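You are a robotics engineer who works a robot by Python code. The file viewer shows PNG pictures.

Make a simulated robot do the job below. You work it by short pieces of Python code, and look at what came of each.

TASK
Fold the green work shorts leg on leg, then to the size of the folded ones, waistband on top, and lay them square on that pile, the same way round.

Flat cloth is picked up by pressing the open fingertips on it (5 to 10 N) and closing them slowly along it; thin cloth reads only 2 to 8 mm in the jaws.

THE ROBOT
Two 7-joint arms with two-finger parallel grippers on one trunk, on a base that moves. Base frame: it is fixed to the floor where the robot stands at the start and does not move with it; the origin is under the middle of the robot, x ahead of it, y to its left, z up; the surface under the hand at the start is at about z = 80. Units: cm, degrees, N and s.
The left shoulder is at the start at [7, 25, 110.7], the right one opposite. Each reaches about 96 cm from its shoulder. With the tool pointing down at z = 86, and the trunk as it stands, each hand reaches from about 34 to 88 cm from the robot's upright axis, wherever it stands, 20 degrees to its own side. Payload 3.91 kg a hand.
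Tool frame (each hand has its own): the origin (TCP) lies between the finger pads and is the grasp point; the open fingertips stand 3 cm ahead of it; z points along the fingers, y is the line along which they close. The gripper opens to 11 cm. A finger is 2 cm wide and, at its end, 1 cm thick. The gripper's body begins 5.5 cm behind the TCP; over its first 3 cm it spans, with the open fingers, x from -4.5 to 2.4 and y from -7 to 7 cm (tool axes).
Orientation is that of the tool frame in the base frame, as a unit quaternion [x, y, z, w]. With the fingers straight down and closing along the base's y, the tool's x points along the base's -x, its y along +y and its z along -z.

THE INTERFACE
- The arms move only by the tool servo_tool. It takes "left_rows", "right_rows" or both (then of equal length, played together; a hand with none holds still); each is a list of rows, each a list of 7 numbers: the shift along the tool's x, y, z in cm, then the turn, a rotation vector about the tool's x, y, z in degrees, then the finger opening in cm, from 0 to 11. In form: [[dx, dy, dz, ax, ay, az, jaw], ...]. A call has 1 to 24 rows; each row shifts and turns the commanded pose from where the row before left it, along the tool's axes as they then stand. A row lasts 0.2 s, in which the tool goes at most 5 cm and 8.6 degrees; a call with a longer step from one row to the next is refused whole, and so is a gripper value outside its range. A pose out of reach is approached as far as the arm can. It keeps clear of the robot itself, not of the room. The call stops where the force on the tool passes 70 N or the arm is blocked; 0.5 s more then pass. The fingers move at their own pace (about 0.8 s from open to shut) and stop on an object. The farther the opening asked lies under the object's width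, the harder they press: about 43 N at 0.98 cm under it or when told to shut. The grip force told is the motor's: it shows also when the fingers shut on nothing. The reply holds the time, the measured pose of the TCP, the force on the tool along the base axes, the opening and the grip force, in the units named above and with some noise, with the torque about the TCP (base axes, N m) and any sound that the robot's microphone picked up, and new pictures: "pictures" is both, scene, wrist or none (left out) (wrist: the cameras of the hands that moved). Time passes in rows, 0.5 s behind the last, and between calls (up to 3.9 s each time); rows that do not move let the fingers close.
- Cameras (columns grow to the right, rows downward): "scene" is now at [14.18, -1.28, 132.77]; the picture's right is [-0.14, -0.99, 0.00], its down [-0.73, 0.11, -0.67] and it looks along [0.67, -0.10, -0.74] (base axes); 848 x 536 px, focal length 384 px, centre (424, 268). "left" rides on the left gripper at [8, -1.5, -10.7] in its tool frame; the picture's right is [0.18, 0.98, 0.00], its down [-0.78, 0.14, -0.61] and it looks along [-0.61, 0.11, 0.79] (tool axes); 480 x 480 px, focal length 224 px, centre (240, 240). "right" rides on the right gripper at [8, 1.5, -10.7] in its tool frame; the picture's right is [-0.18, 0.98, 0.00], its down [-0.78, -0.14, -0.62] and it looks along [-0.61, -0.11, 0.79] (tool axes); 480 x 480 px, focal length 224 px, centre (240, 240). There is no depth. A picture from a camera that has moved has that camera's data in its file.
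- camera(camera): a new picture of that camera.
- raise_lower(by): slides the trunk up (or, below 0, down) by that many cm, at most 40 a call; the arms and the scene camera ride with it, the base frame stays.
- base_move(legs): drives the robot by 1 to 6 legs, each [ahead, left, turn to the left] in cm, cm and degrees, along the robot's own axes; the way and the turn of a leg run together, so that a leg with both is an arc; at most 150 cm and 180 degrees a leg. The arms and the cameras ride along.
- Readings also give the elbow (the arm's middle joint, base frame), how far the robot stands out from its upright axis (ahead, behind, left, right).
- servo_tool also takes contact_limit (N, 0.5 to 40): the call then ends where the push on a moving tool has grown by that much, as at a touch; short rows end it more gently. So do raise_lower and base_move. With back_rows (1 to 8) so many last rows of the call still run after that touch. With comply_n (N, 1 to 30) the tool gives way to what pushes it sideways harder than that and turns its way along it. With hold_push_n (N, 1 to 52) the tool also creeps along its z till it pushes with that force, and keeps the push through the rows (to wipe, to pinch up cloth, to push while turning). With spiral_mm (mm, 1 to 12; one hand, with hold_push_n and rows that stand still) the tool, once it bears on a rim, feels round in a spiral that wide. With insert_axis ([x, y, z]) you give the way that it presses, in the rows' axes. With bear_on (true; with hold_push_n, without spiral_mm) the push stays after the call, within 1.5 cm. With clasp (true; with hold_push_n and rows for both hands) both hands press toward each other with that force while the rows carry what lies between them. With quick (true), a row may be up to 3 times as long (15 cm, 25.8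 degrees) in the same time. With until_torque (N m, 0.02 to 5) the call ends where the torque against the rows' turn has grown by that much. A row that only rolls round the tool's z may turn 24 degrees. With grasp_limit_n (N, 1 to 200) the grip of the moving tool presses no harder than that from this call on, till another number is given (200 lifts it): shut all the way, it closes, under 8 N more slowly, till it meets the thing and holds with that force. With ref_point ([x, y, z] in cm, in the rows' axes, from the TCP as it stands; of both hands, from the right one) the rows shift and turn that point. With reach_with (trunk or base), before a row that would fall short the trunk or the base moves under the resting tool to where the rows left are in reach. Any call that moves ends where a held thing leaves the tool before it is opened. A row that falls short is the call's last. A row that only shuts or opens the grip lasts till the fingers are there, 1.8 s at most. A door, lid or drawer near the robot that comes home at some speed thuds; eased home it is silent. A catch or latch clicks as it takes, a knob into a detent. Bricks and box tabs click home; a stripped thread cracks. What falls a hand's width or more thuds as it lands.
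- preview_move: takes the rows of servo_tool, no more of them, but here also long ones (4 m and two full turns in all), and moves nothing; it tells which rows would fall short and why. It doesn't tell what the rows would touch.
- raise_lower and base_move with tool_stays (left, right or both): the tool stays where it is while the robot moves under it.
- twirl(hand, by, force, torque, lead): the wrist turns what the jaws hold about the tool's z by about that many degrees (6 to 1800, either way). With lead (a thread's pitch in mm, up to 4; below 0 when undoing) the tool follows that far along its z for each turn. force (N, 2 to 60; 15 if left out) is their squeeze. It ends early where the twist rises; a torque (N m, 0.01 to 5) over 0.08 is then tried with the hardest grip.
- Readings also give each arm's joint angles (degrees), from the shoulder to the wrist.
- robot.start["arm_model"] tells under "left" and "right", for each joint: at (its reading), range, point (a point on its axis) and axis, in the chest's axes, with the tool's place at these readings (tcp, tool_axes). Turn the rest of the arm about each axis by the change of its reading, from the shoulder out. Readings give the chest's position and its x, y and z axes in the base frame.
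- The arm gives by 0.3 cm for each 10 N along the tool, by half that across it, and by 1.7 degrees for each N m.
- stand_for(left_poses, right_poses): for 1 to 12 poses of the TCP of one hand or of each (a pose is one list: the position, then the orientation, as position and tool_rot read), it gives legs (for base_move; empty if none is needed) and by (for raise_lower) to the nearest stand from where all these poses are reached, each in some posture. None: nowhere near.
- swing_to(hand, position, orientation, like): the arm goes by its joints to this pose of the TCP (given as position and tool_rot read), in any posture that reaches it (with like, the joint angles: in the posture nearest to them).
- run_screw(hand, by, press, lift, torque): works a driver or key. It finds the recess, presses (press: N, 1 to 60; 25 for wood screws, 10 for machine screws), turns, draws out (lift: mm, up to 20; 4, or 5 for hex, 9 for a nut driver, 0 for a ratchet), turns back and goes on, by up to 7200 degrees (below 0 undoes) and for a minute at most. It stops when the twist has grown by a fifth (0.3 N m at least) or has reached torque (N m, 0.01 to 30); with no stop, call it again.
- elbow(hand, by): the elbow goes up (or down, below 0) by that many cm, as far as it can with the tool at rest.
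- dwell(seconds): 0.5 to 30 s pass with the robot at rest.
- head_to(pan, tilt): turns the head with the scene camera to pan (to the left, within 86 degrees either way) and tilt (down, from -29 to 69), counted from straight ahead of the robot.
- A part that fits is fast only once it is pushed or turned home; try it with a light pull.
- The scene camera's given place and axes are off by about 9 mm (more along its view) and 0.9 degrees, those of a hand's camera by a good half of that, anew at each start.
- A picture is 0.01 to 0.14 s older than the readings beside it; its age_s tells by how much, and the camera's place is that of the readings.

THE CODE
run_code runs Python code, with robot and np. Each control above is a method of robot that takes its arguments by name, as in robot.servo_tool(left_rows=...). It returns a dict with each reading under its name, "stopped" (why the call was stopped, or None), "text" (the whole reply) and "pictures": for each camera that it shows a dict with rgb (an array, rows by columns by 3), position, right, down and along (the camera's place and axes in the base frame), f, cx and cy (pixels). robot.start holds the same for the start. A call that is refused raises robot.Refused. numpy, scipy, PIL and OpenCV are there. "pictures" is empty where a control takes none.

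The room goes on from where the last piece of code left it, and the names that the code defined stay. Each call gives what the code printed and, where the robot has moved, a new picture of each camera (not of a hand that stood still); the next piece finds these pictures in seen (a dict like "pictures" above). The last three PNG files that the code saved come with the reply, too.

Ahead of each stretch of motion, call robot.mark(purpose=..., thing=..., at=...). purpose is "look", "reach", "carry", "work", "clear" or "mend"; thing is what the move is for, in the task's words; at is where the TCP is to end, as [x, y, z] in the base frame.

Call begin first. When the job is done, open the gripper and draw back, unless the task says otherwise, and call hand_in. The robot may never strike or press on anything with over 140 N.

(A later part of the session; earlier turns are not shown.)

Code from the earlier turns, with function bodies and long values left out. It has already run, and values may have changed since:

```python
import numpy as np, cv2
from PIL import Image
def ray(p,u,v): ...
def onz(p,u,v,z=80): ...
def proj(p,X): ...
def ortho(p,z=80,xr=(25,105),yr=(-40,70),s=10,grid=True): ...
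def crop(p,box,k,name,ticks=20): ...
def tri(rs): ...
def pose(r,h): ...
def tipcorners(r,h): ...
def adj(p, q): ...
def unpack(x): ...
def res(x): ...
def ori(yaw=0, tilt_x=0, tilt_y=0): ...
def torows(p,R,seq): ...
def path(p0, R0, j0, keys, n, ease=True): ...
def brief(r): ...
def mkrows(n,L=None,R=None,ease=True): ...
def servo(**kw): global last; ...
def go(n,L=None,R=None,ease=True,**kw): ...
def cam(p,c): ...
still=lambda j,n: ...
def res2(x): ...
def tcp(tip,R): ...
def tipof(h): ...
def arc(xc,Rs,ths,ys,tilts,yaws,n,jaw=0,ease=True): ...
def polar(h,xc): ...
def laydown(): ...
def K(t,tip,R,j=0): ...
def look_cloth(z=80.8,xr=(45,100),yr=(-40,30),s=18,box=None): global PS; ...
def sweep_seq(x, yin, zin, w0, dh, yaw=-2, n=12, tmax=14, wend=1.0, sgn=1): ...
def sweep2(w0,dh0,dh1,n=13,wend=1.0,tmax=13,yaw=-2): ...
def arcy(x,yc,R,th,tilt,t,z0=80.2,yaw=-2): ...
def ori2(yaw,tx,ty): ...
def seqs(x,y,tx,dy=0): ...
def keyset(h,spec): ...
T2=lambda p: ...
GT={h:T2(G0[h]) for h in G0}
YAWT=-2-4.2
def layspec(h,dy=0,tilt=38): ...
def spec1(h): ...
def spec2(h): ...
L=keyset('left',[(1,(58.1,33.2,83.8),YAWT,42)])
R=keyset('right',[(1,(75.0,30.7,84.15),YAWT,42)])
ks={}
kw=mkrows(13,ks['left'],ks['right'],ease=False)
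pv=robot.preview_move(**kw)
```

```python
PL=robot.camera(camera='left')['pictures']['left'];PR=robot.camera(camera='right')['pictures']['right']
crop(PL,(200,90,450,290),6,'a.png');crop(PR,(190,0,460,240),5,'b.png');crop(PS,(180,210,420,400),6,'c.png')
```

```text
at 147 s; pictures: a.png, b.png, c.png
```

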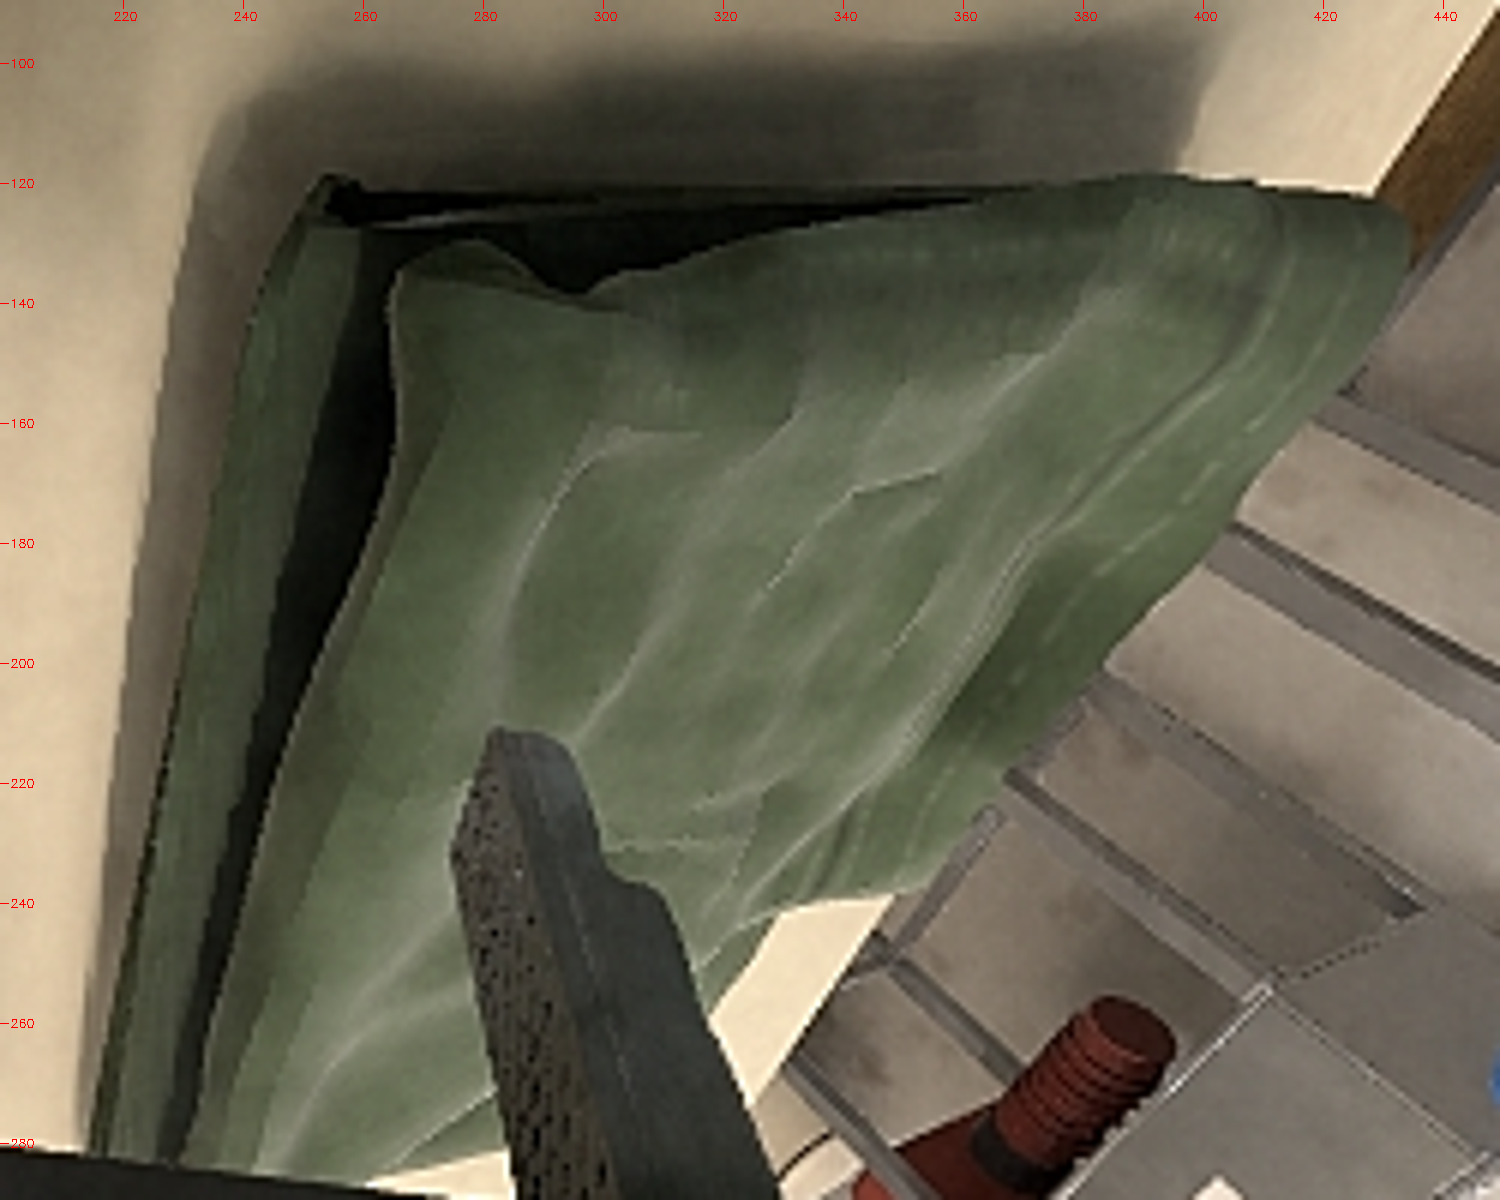

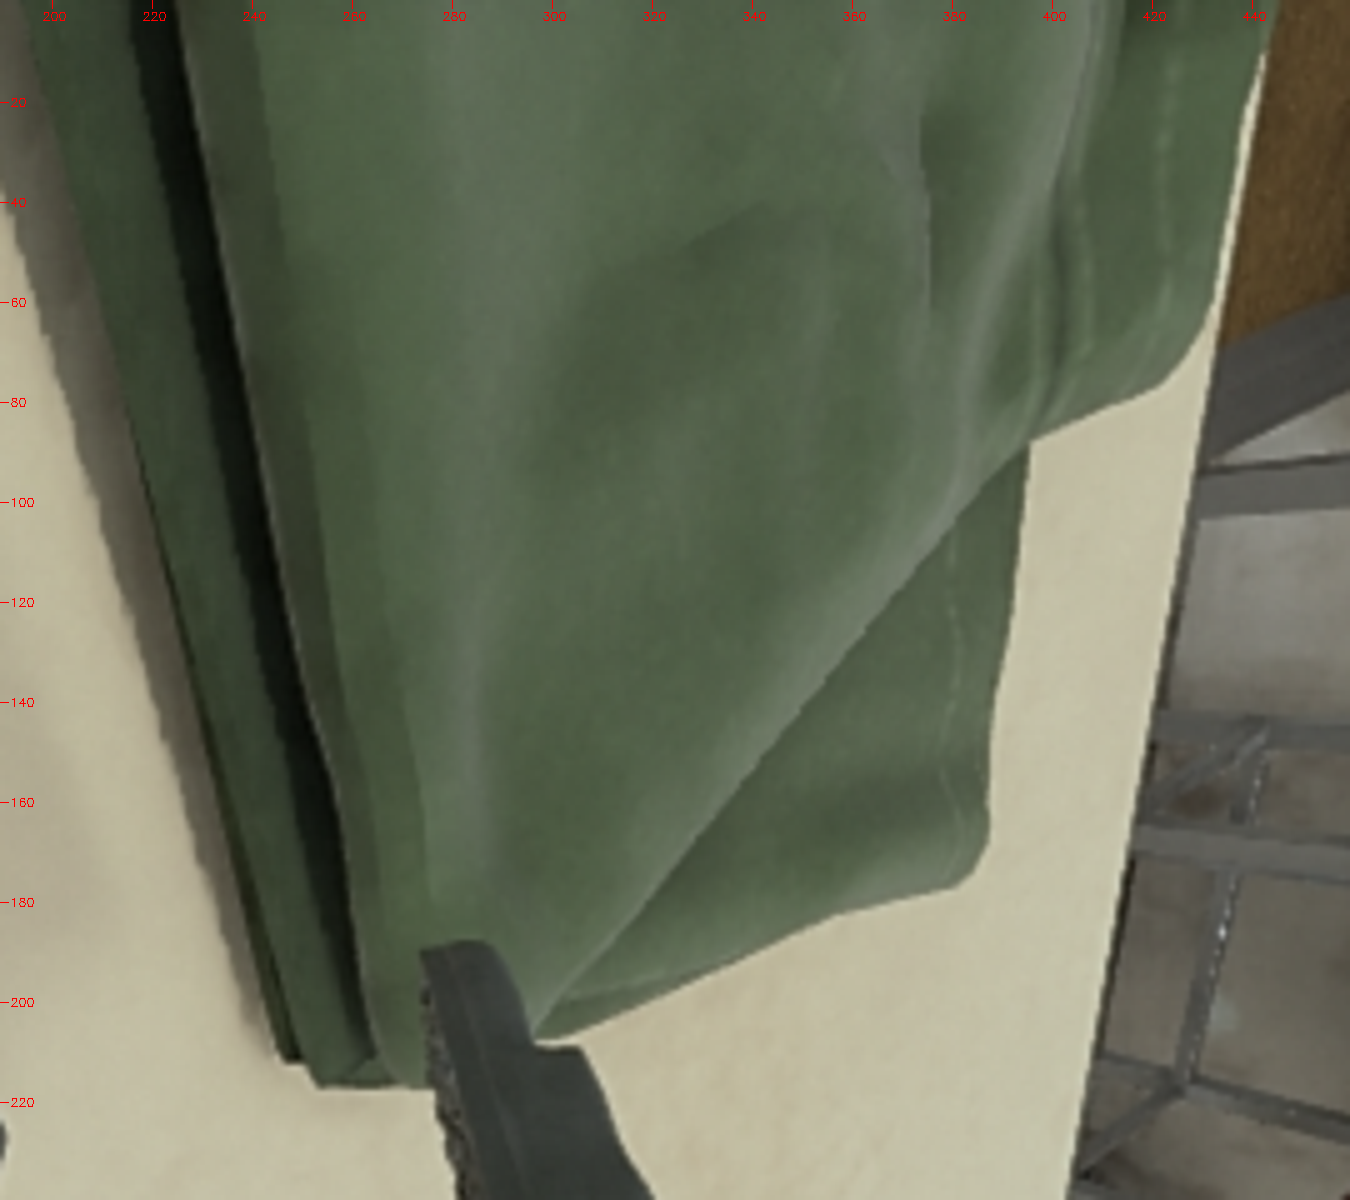

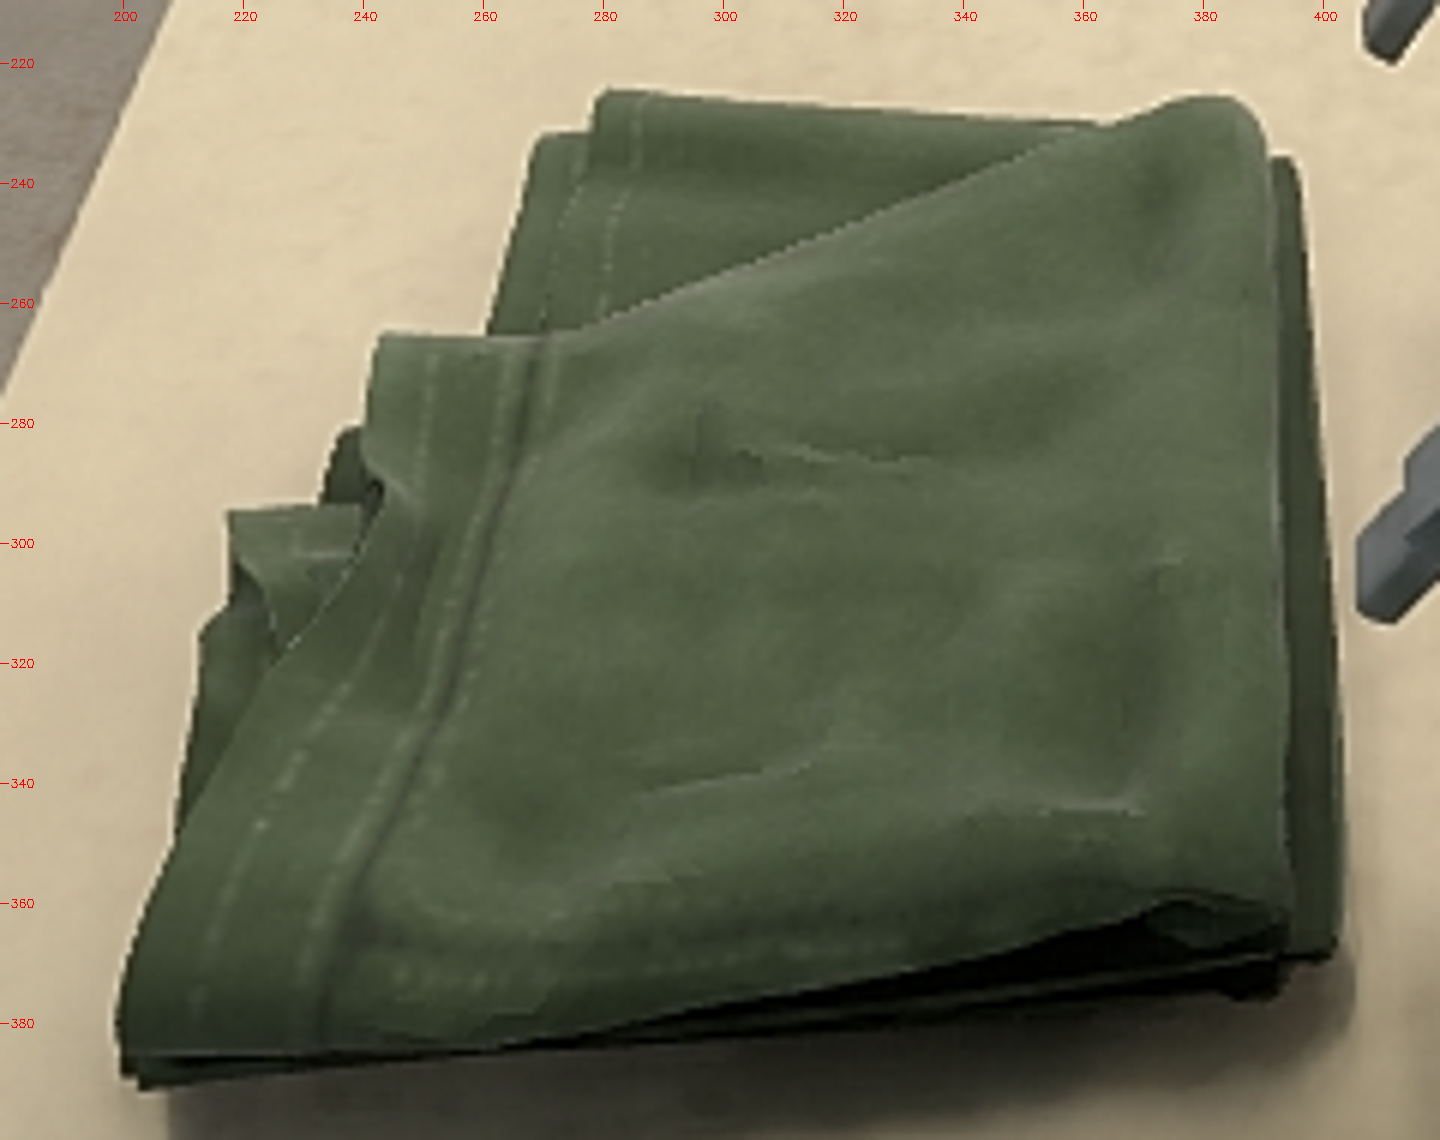

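```python
cl_=cam(PL,'left');cr_=cam(PR,'right');cs_=cam(PS,'scene')
def t3(n,*a):
    X,e=tri([ray(c,u+.5,v+.5) for c,u,v in a]); print(n,X.round(1),np.round(e,2))
t3('nose near',(cl_,265,136),(cs_,394,362))
t3('top near nose',(cl_,304,161),(cs_,368,344))
t3('top mid',(cl_,342,171),(cs_,308,338))
t3('waist far',(cl_,355,236),(cs_,243,265),(cr_,423,76))
t3('waist near',(cl_,434,127),(cs_,199,382))
t3('hem corner',(cr_,383,176),(cs_,280,225))
t3('pile nose near',(cl_,251,128),(cs_,401,368))
t3('pile nose far',(cr_,253,216),(cs_,395,236))
```

```text
nose near [54.4 29.4 83.8] [0.1 0.1]
top near nose [56.  32.5 86.3] [0. 0.]
top mid [58.9 40.8 85.1] [0.01 0.01]
waist far [74.  52.  85.4] [0.91 0.27 0.72]
waist near [54.1 53.7 85.8] [0.25 0.25]
hem corner [85.6 47.7 83.5] [0.01 0.01]
pile nose near [54.  28.5 82.7] [0.14 0.14]
pile nose far [81.3 26.6 81.8] [0.21 0.21]
at 147 s; pictures: none, as the robot has not moved
```

```python
robot.mark(purpose='clear',thing='folded green work shorts on the pile',at=[52,46,106])
L=[K(.45,(55,30,99),ori2(-4,2,16),9),K(1,(52,46,103),ori(0),11)]
R=[K(.45,(73,15,98),ori2(-4,-2,16),9),K(1,(64,6,103),ori(0),11)]
kw=mkrows(13,L,R); pv=robot.preview_move(**kw); print(pv['text'])
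if 'short' not in pv['text']:
    r=servo(**kw)
    look_cloth(z=84,box=(140,190,440,420),xr=(45,95),yr=(18,68),s=20)
    PL=robot.camera(camera='left')['pictures']['left']
    Image.fromarray(ortho(cam(PL,'left'),z=84,xr=(45,95),yr=(18,68),s=20)).save('b.png')
```

```text
every row is in reach
t 150.4 stopped: None
left [51.94, 46.01, 106.0] F [0.3, 0.2, 0.2] w 11.0 g 0.0 q [111.9, 43.5, -87.5, 128.6, 113.1, -93.5, 86.3]
right [64.0, 6.08, 106.04] F [-0.4, 0.0, 0.3] w 10.85 g 0.0 q [106.5, 53.1, -87.9, 111.0, -75.1, 100.7, -120.7]
base [12.35, 31.78, 0.2] chest [12.39, 31.67, 110.63]
at 150 s; pictures: scene, right, left, o1.png, a.png, b.png
```

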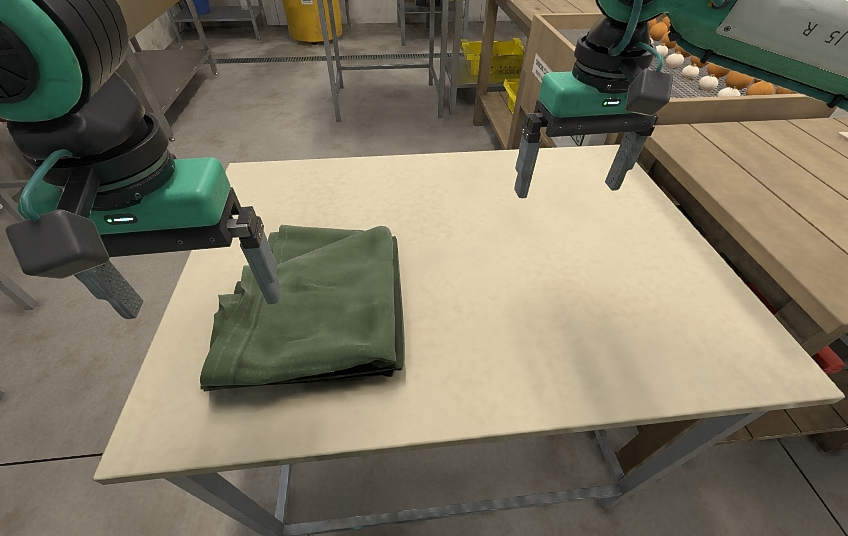

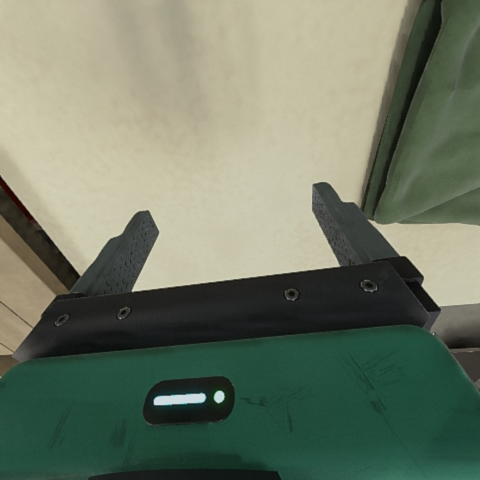

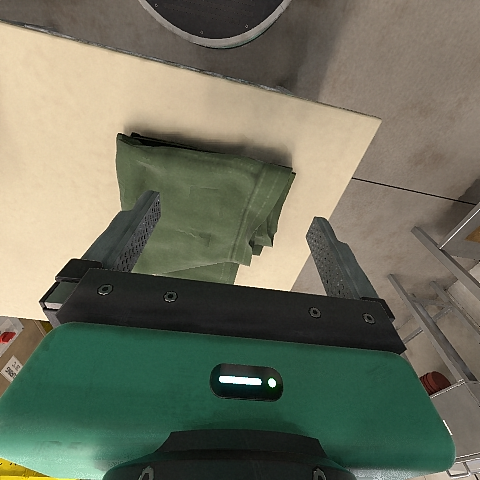

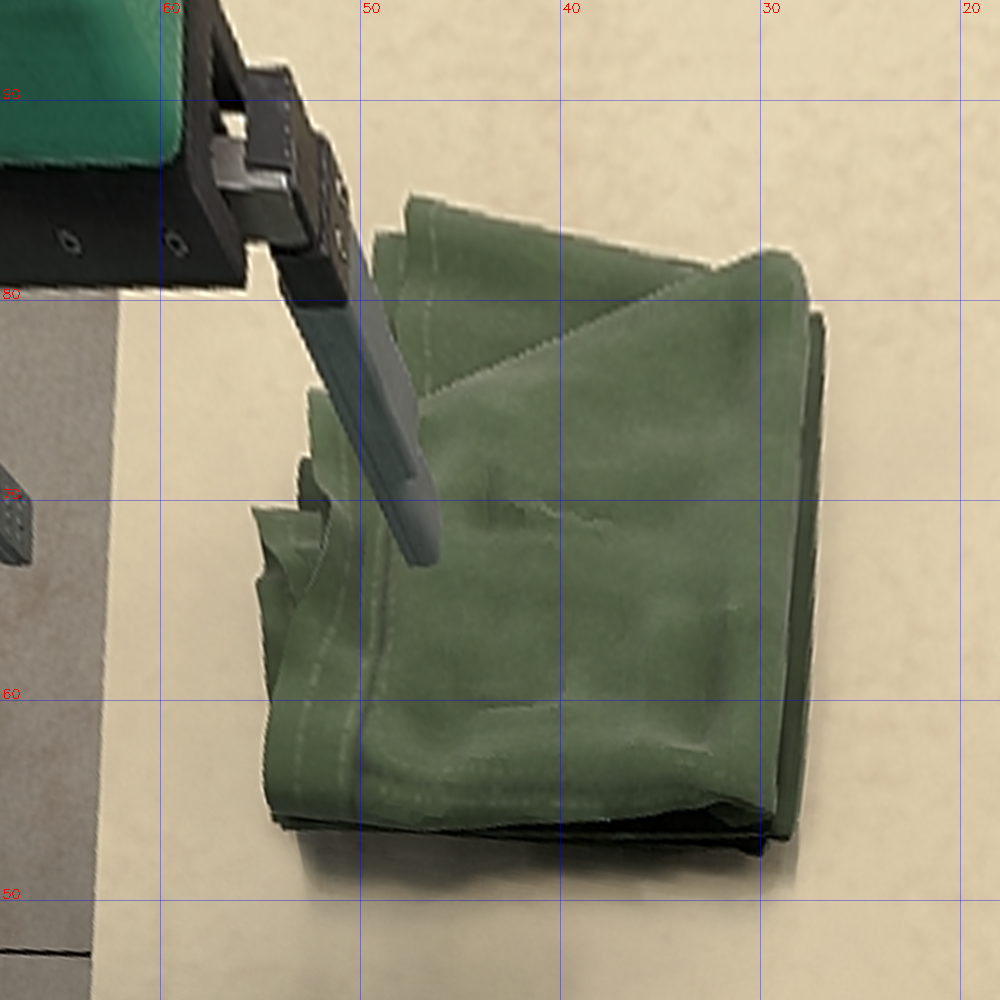

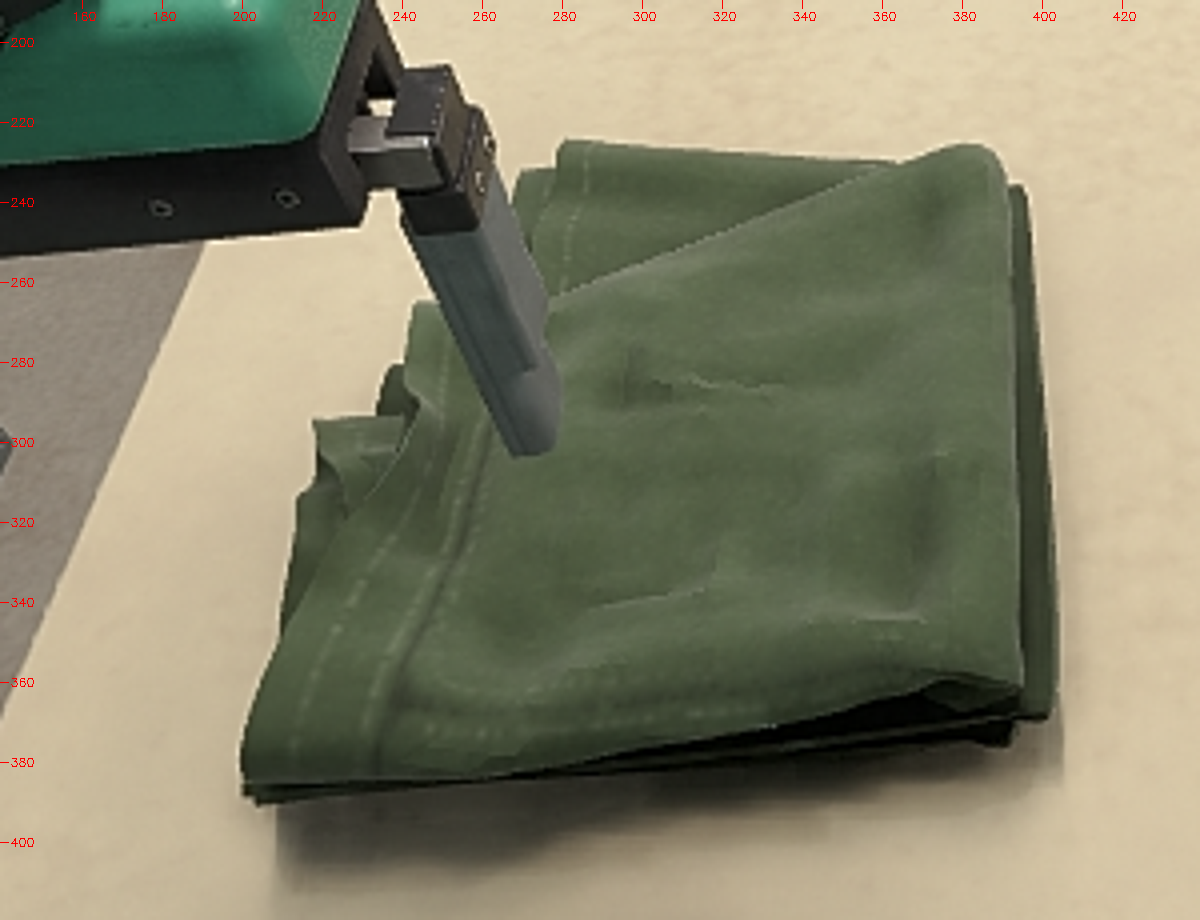

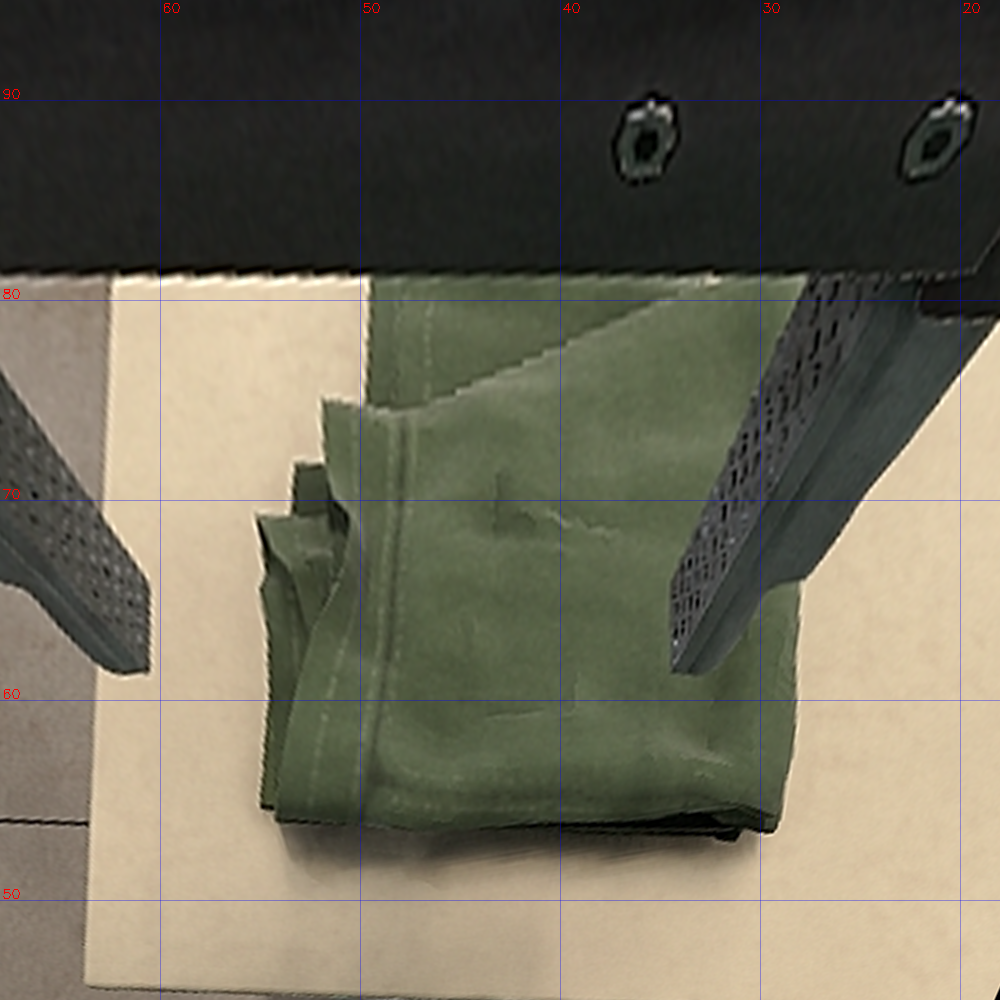

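Request:
hand_in()

```text
Handed in.
```

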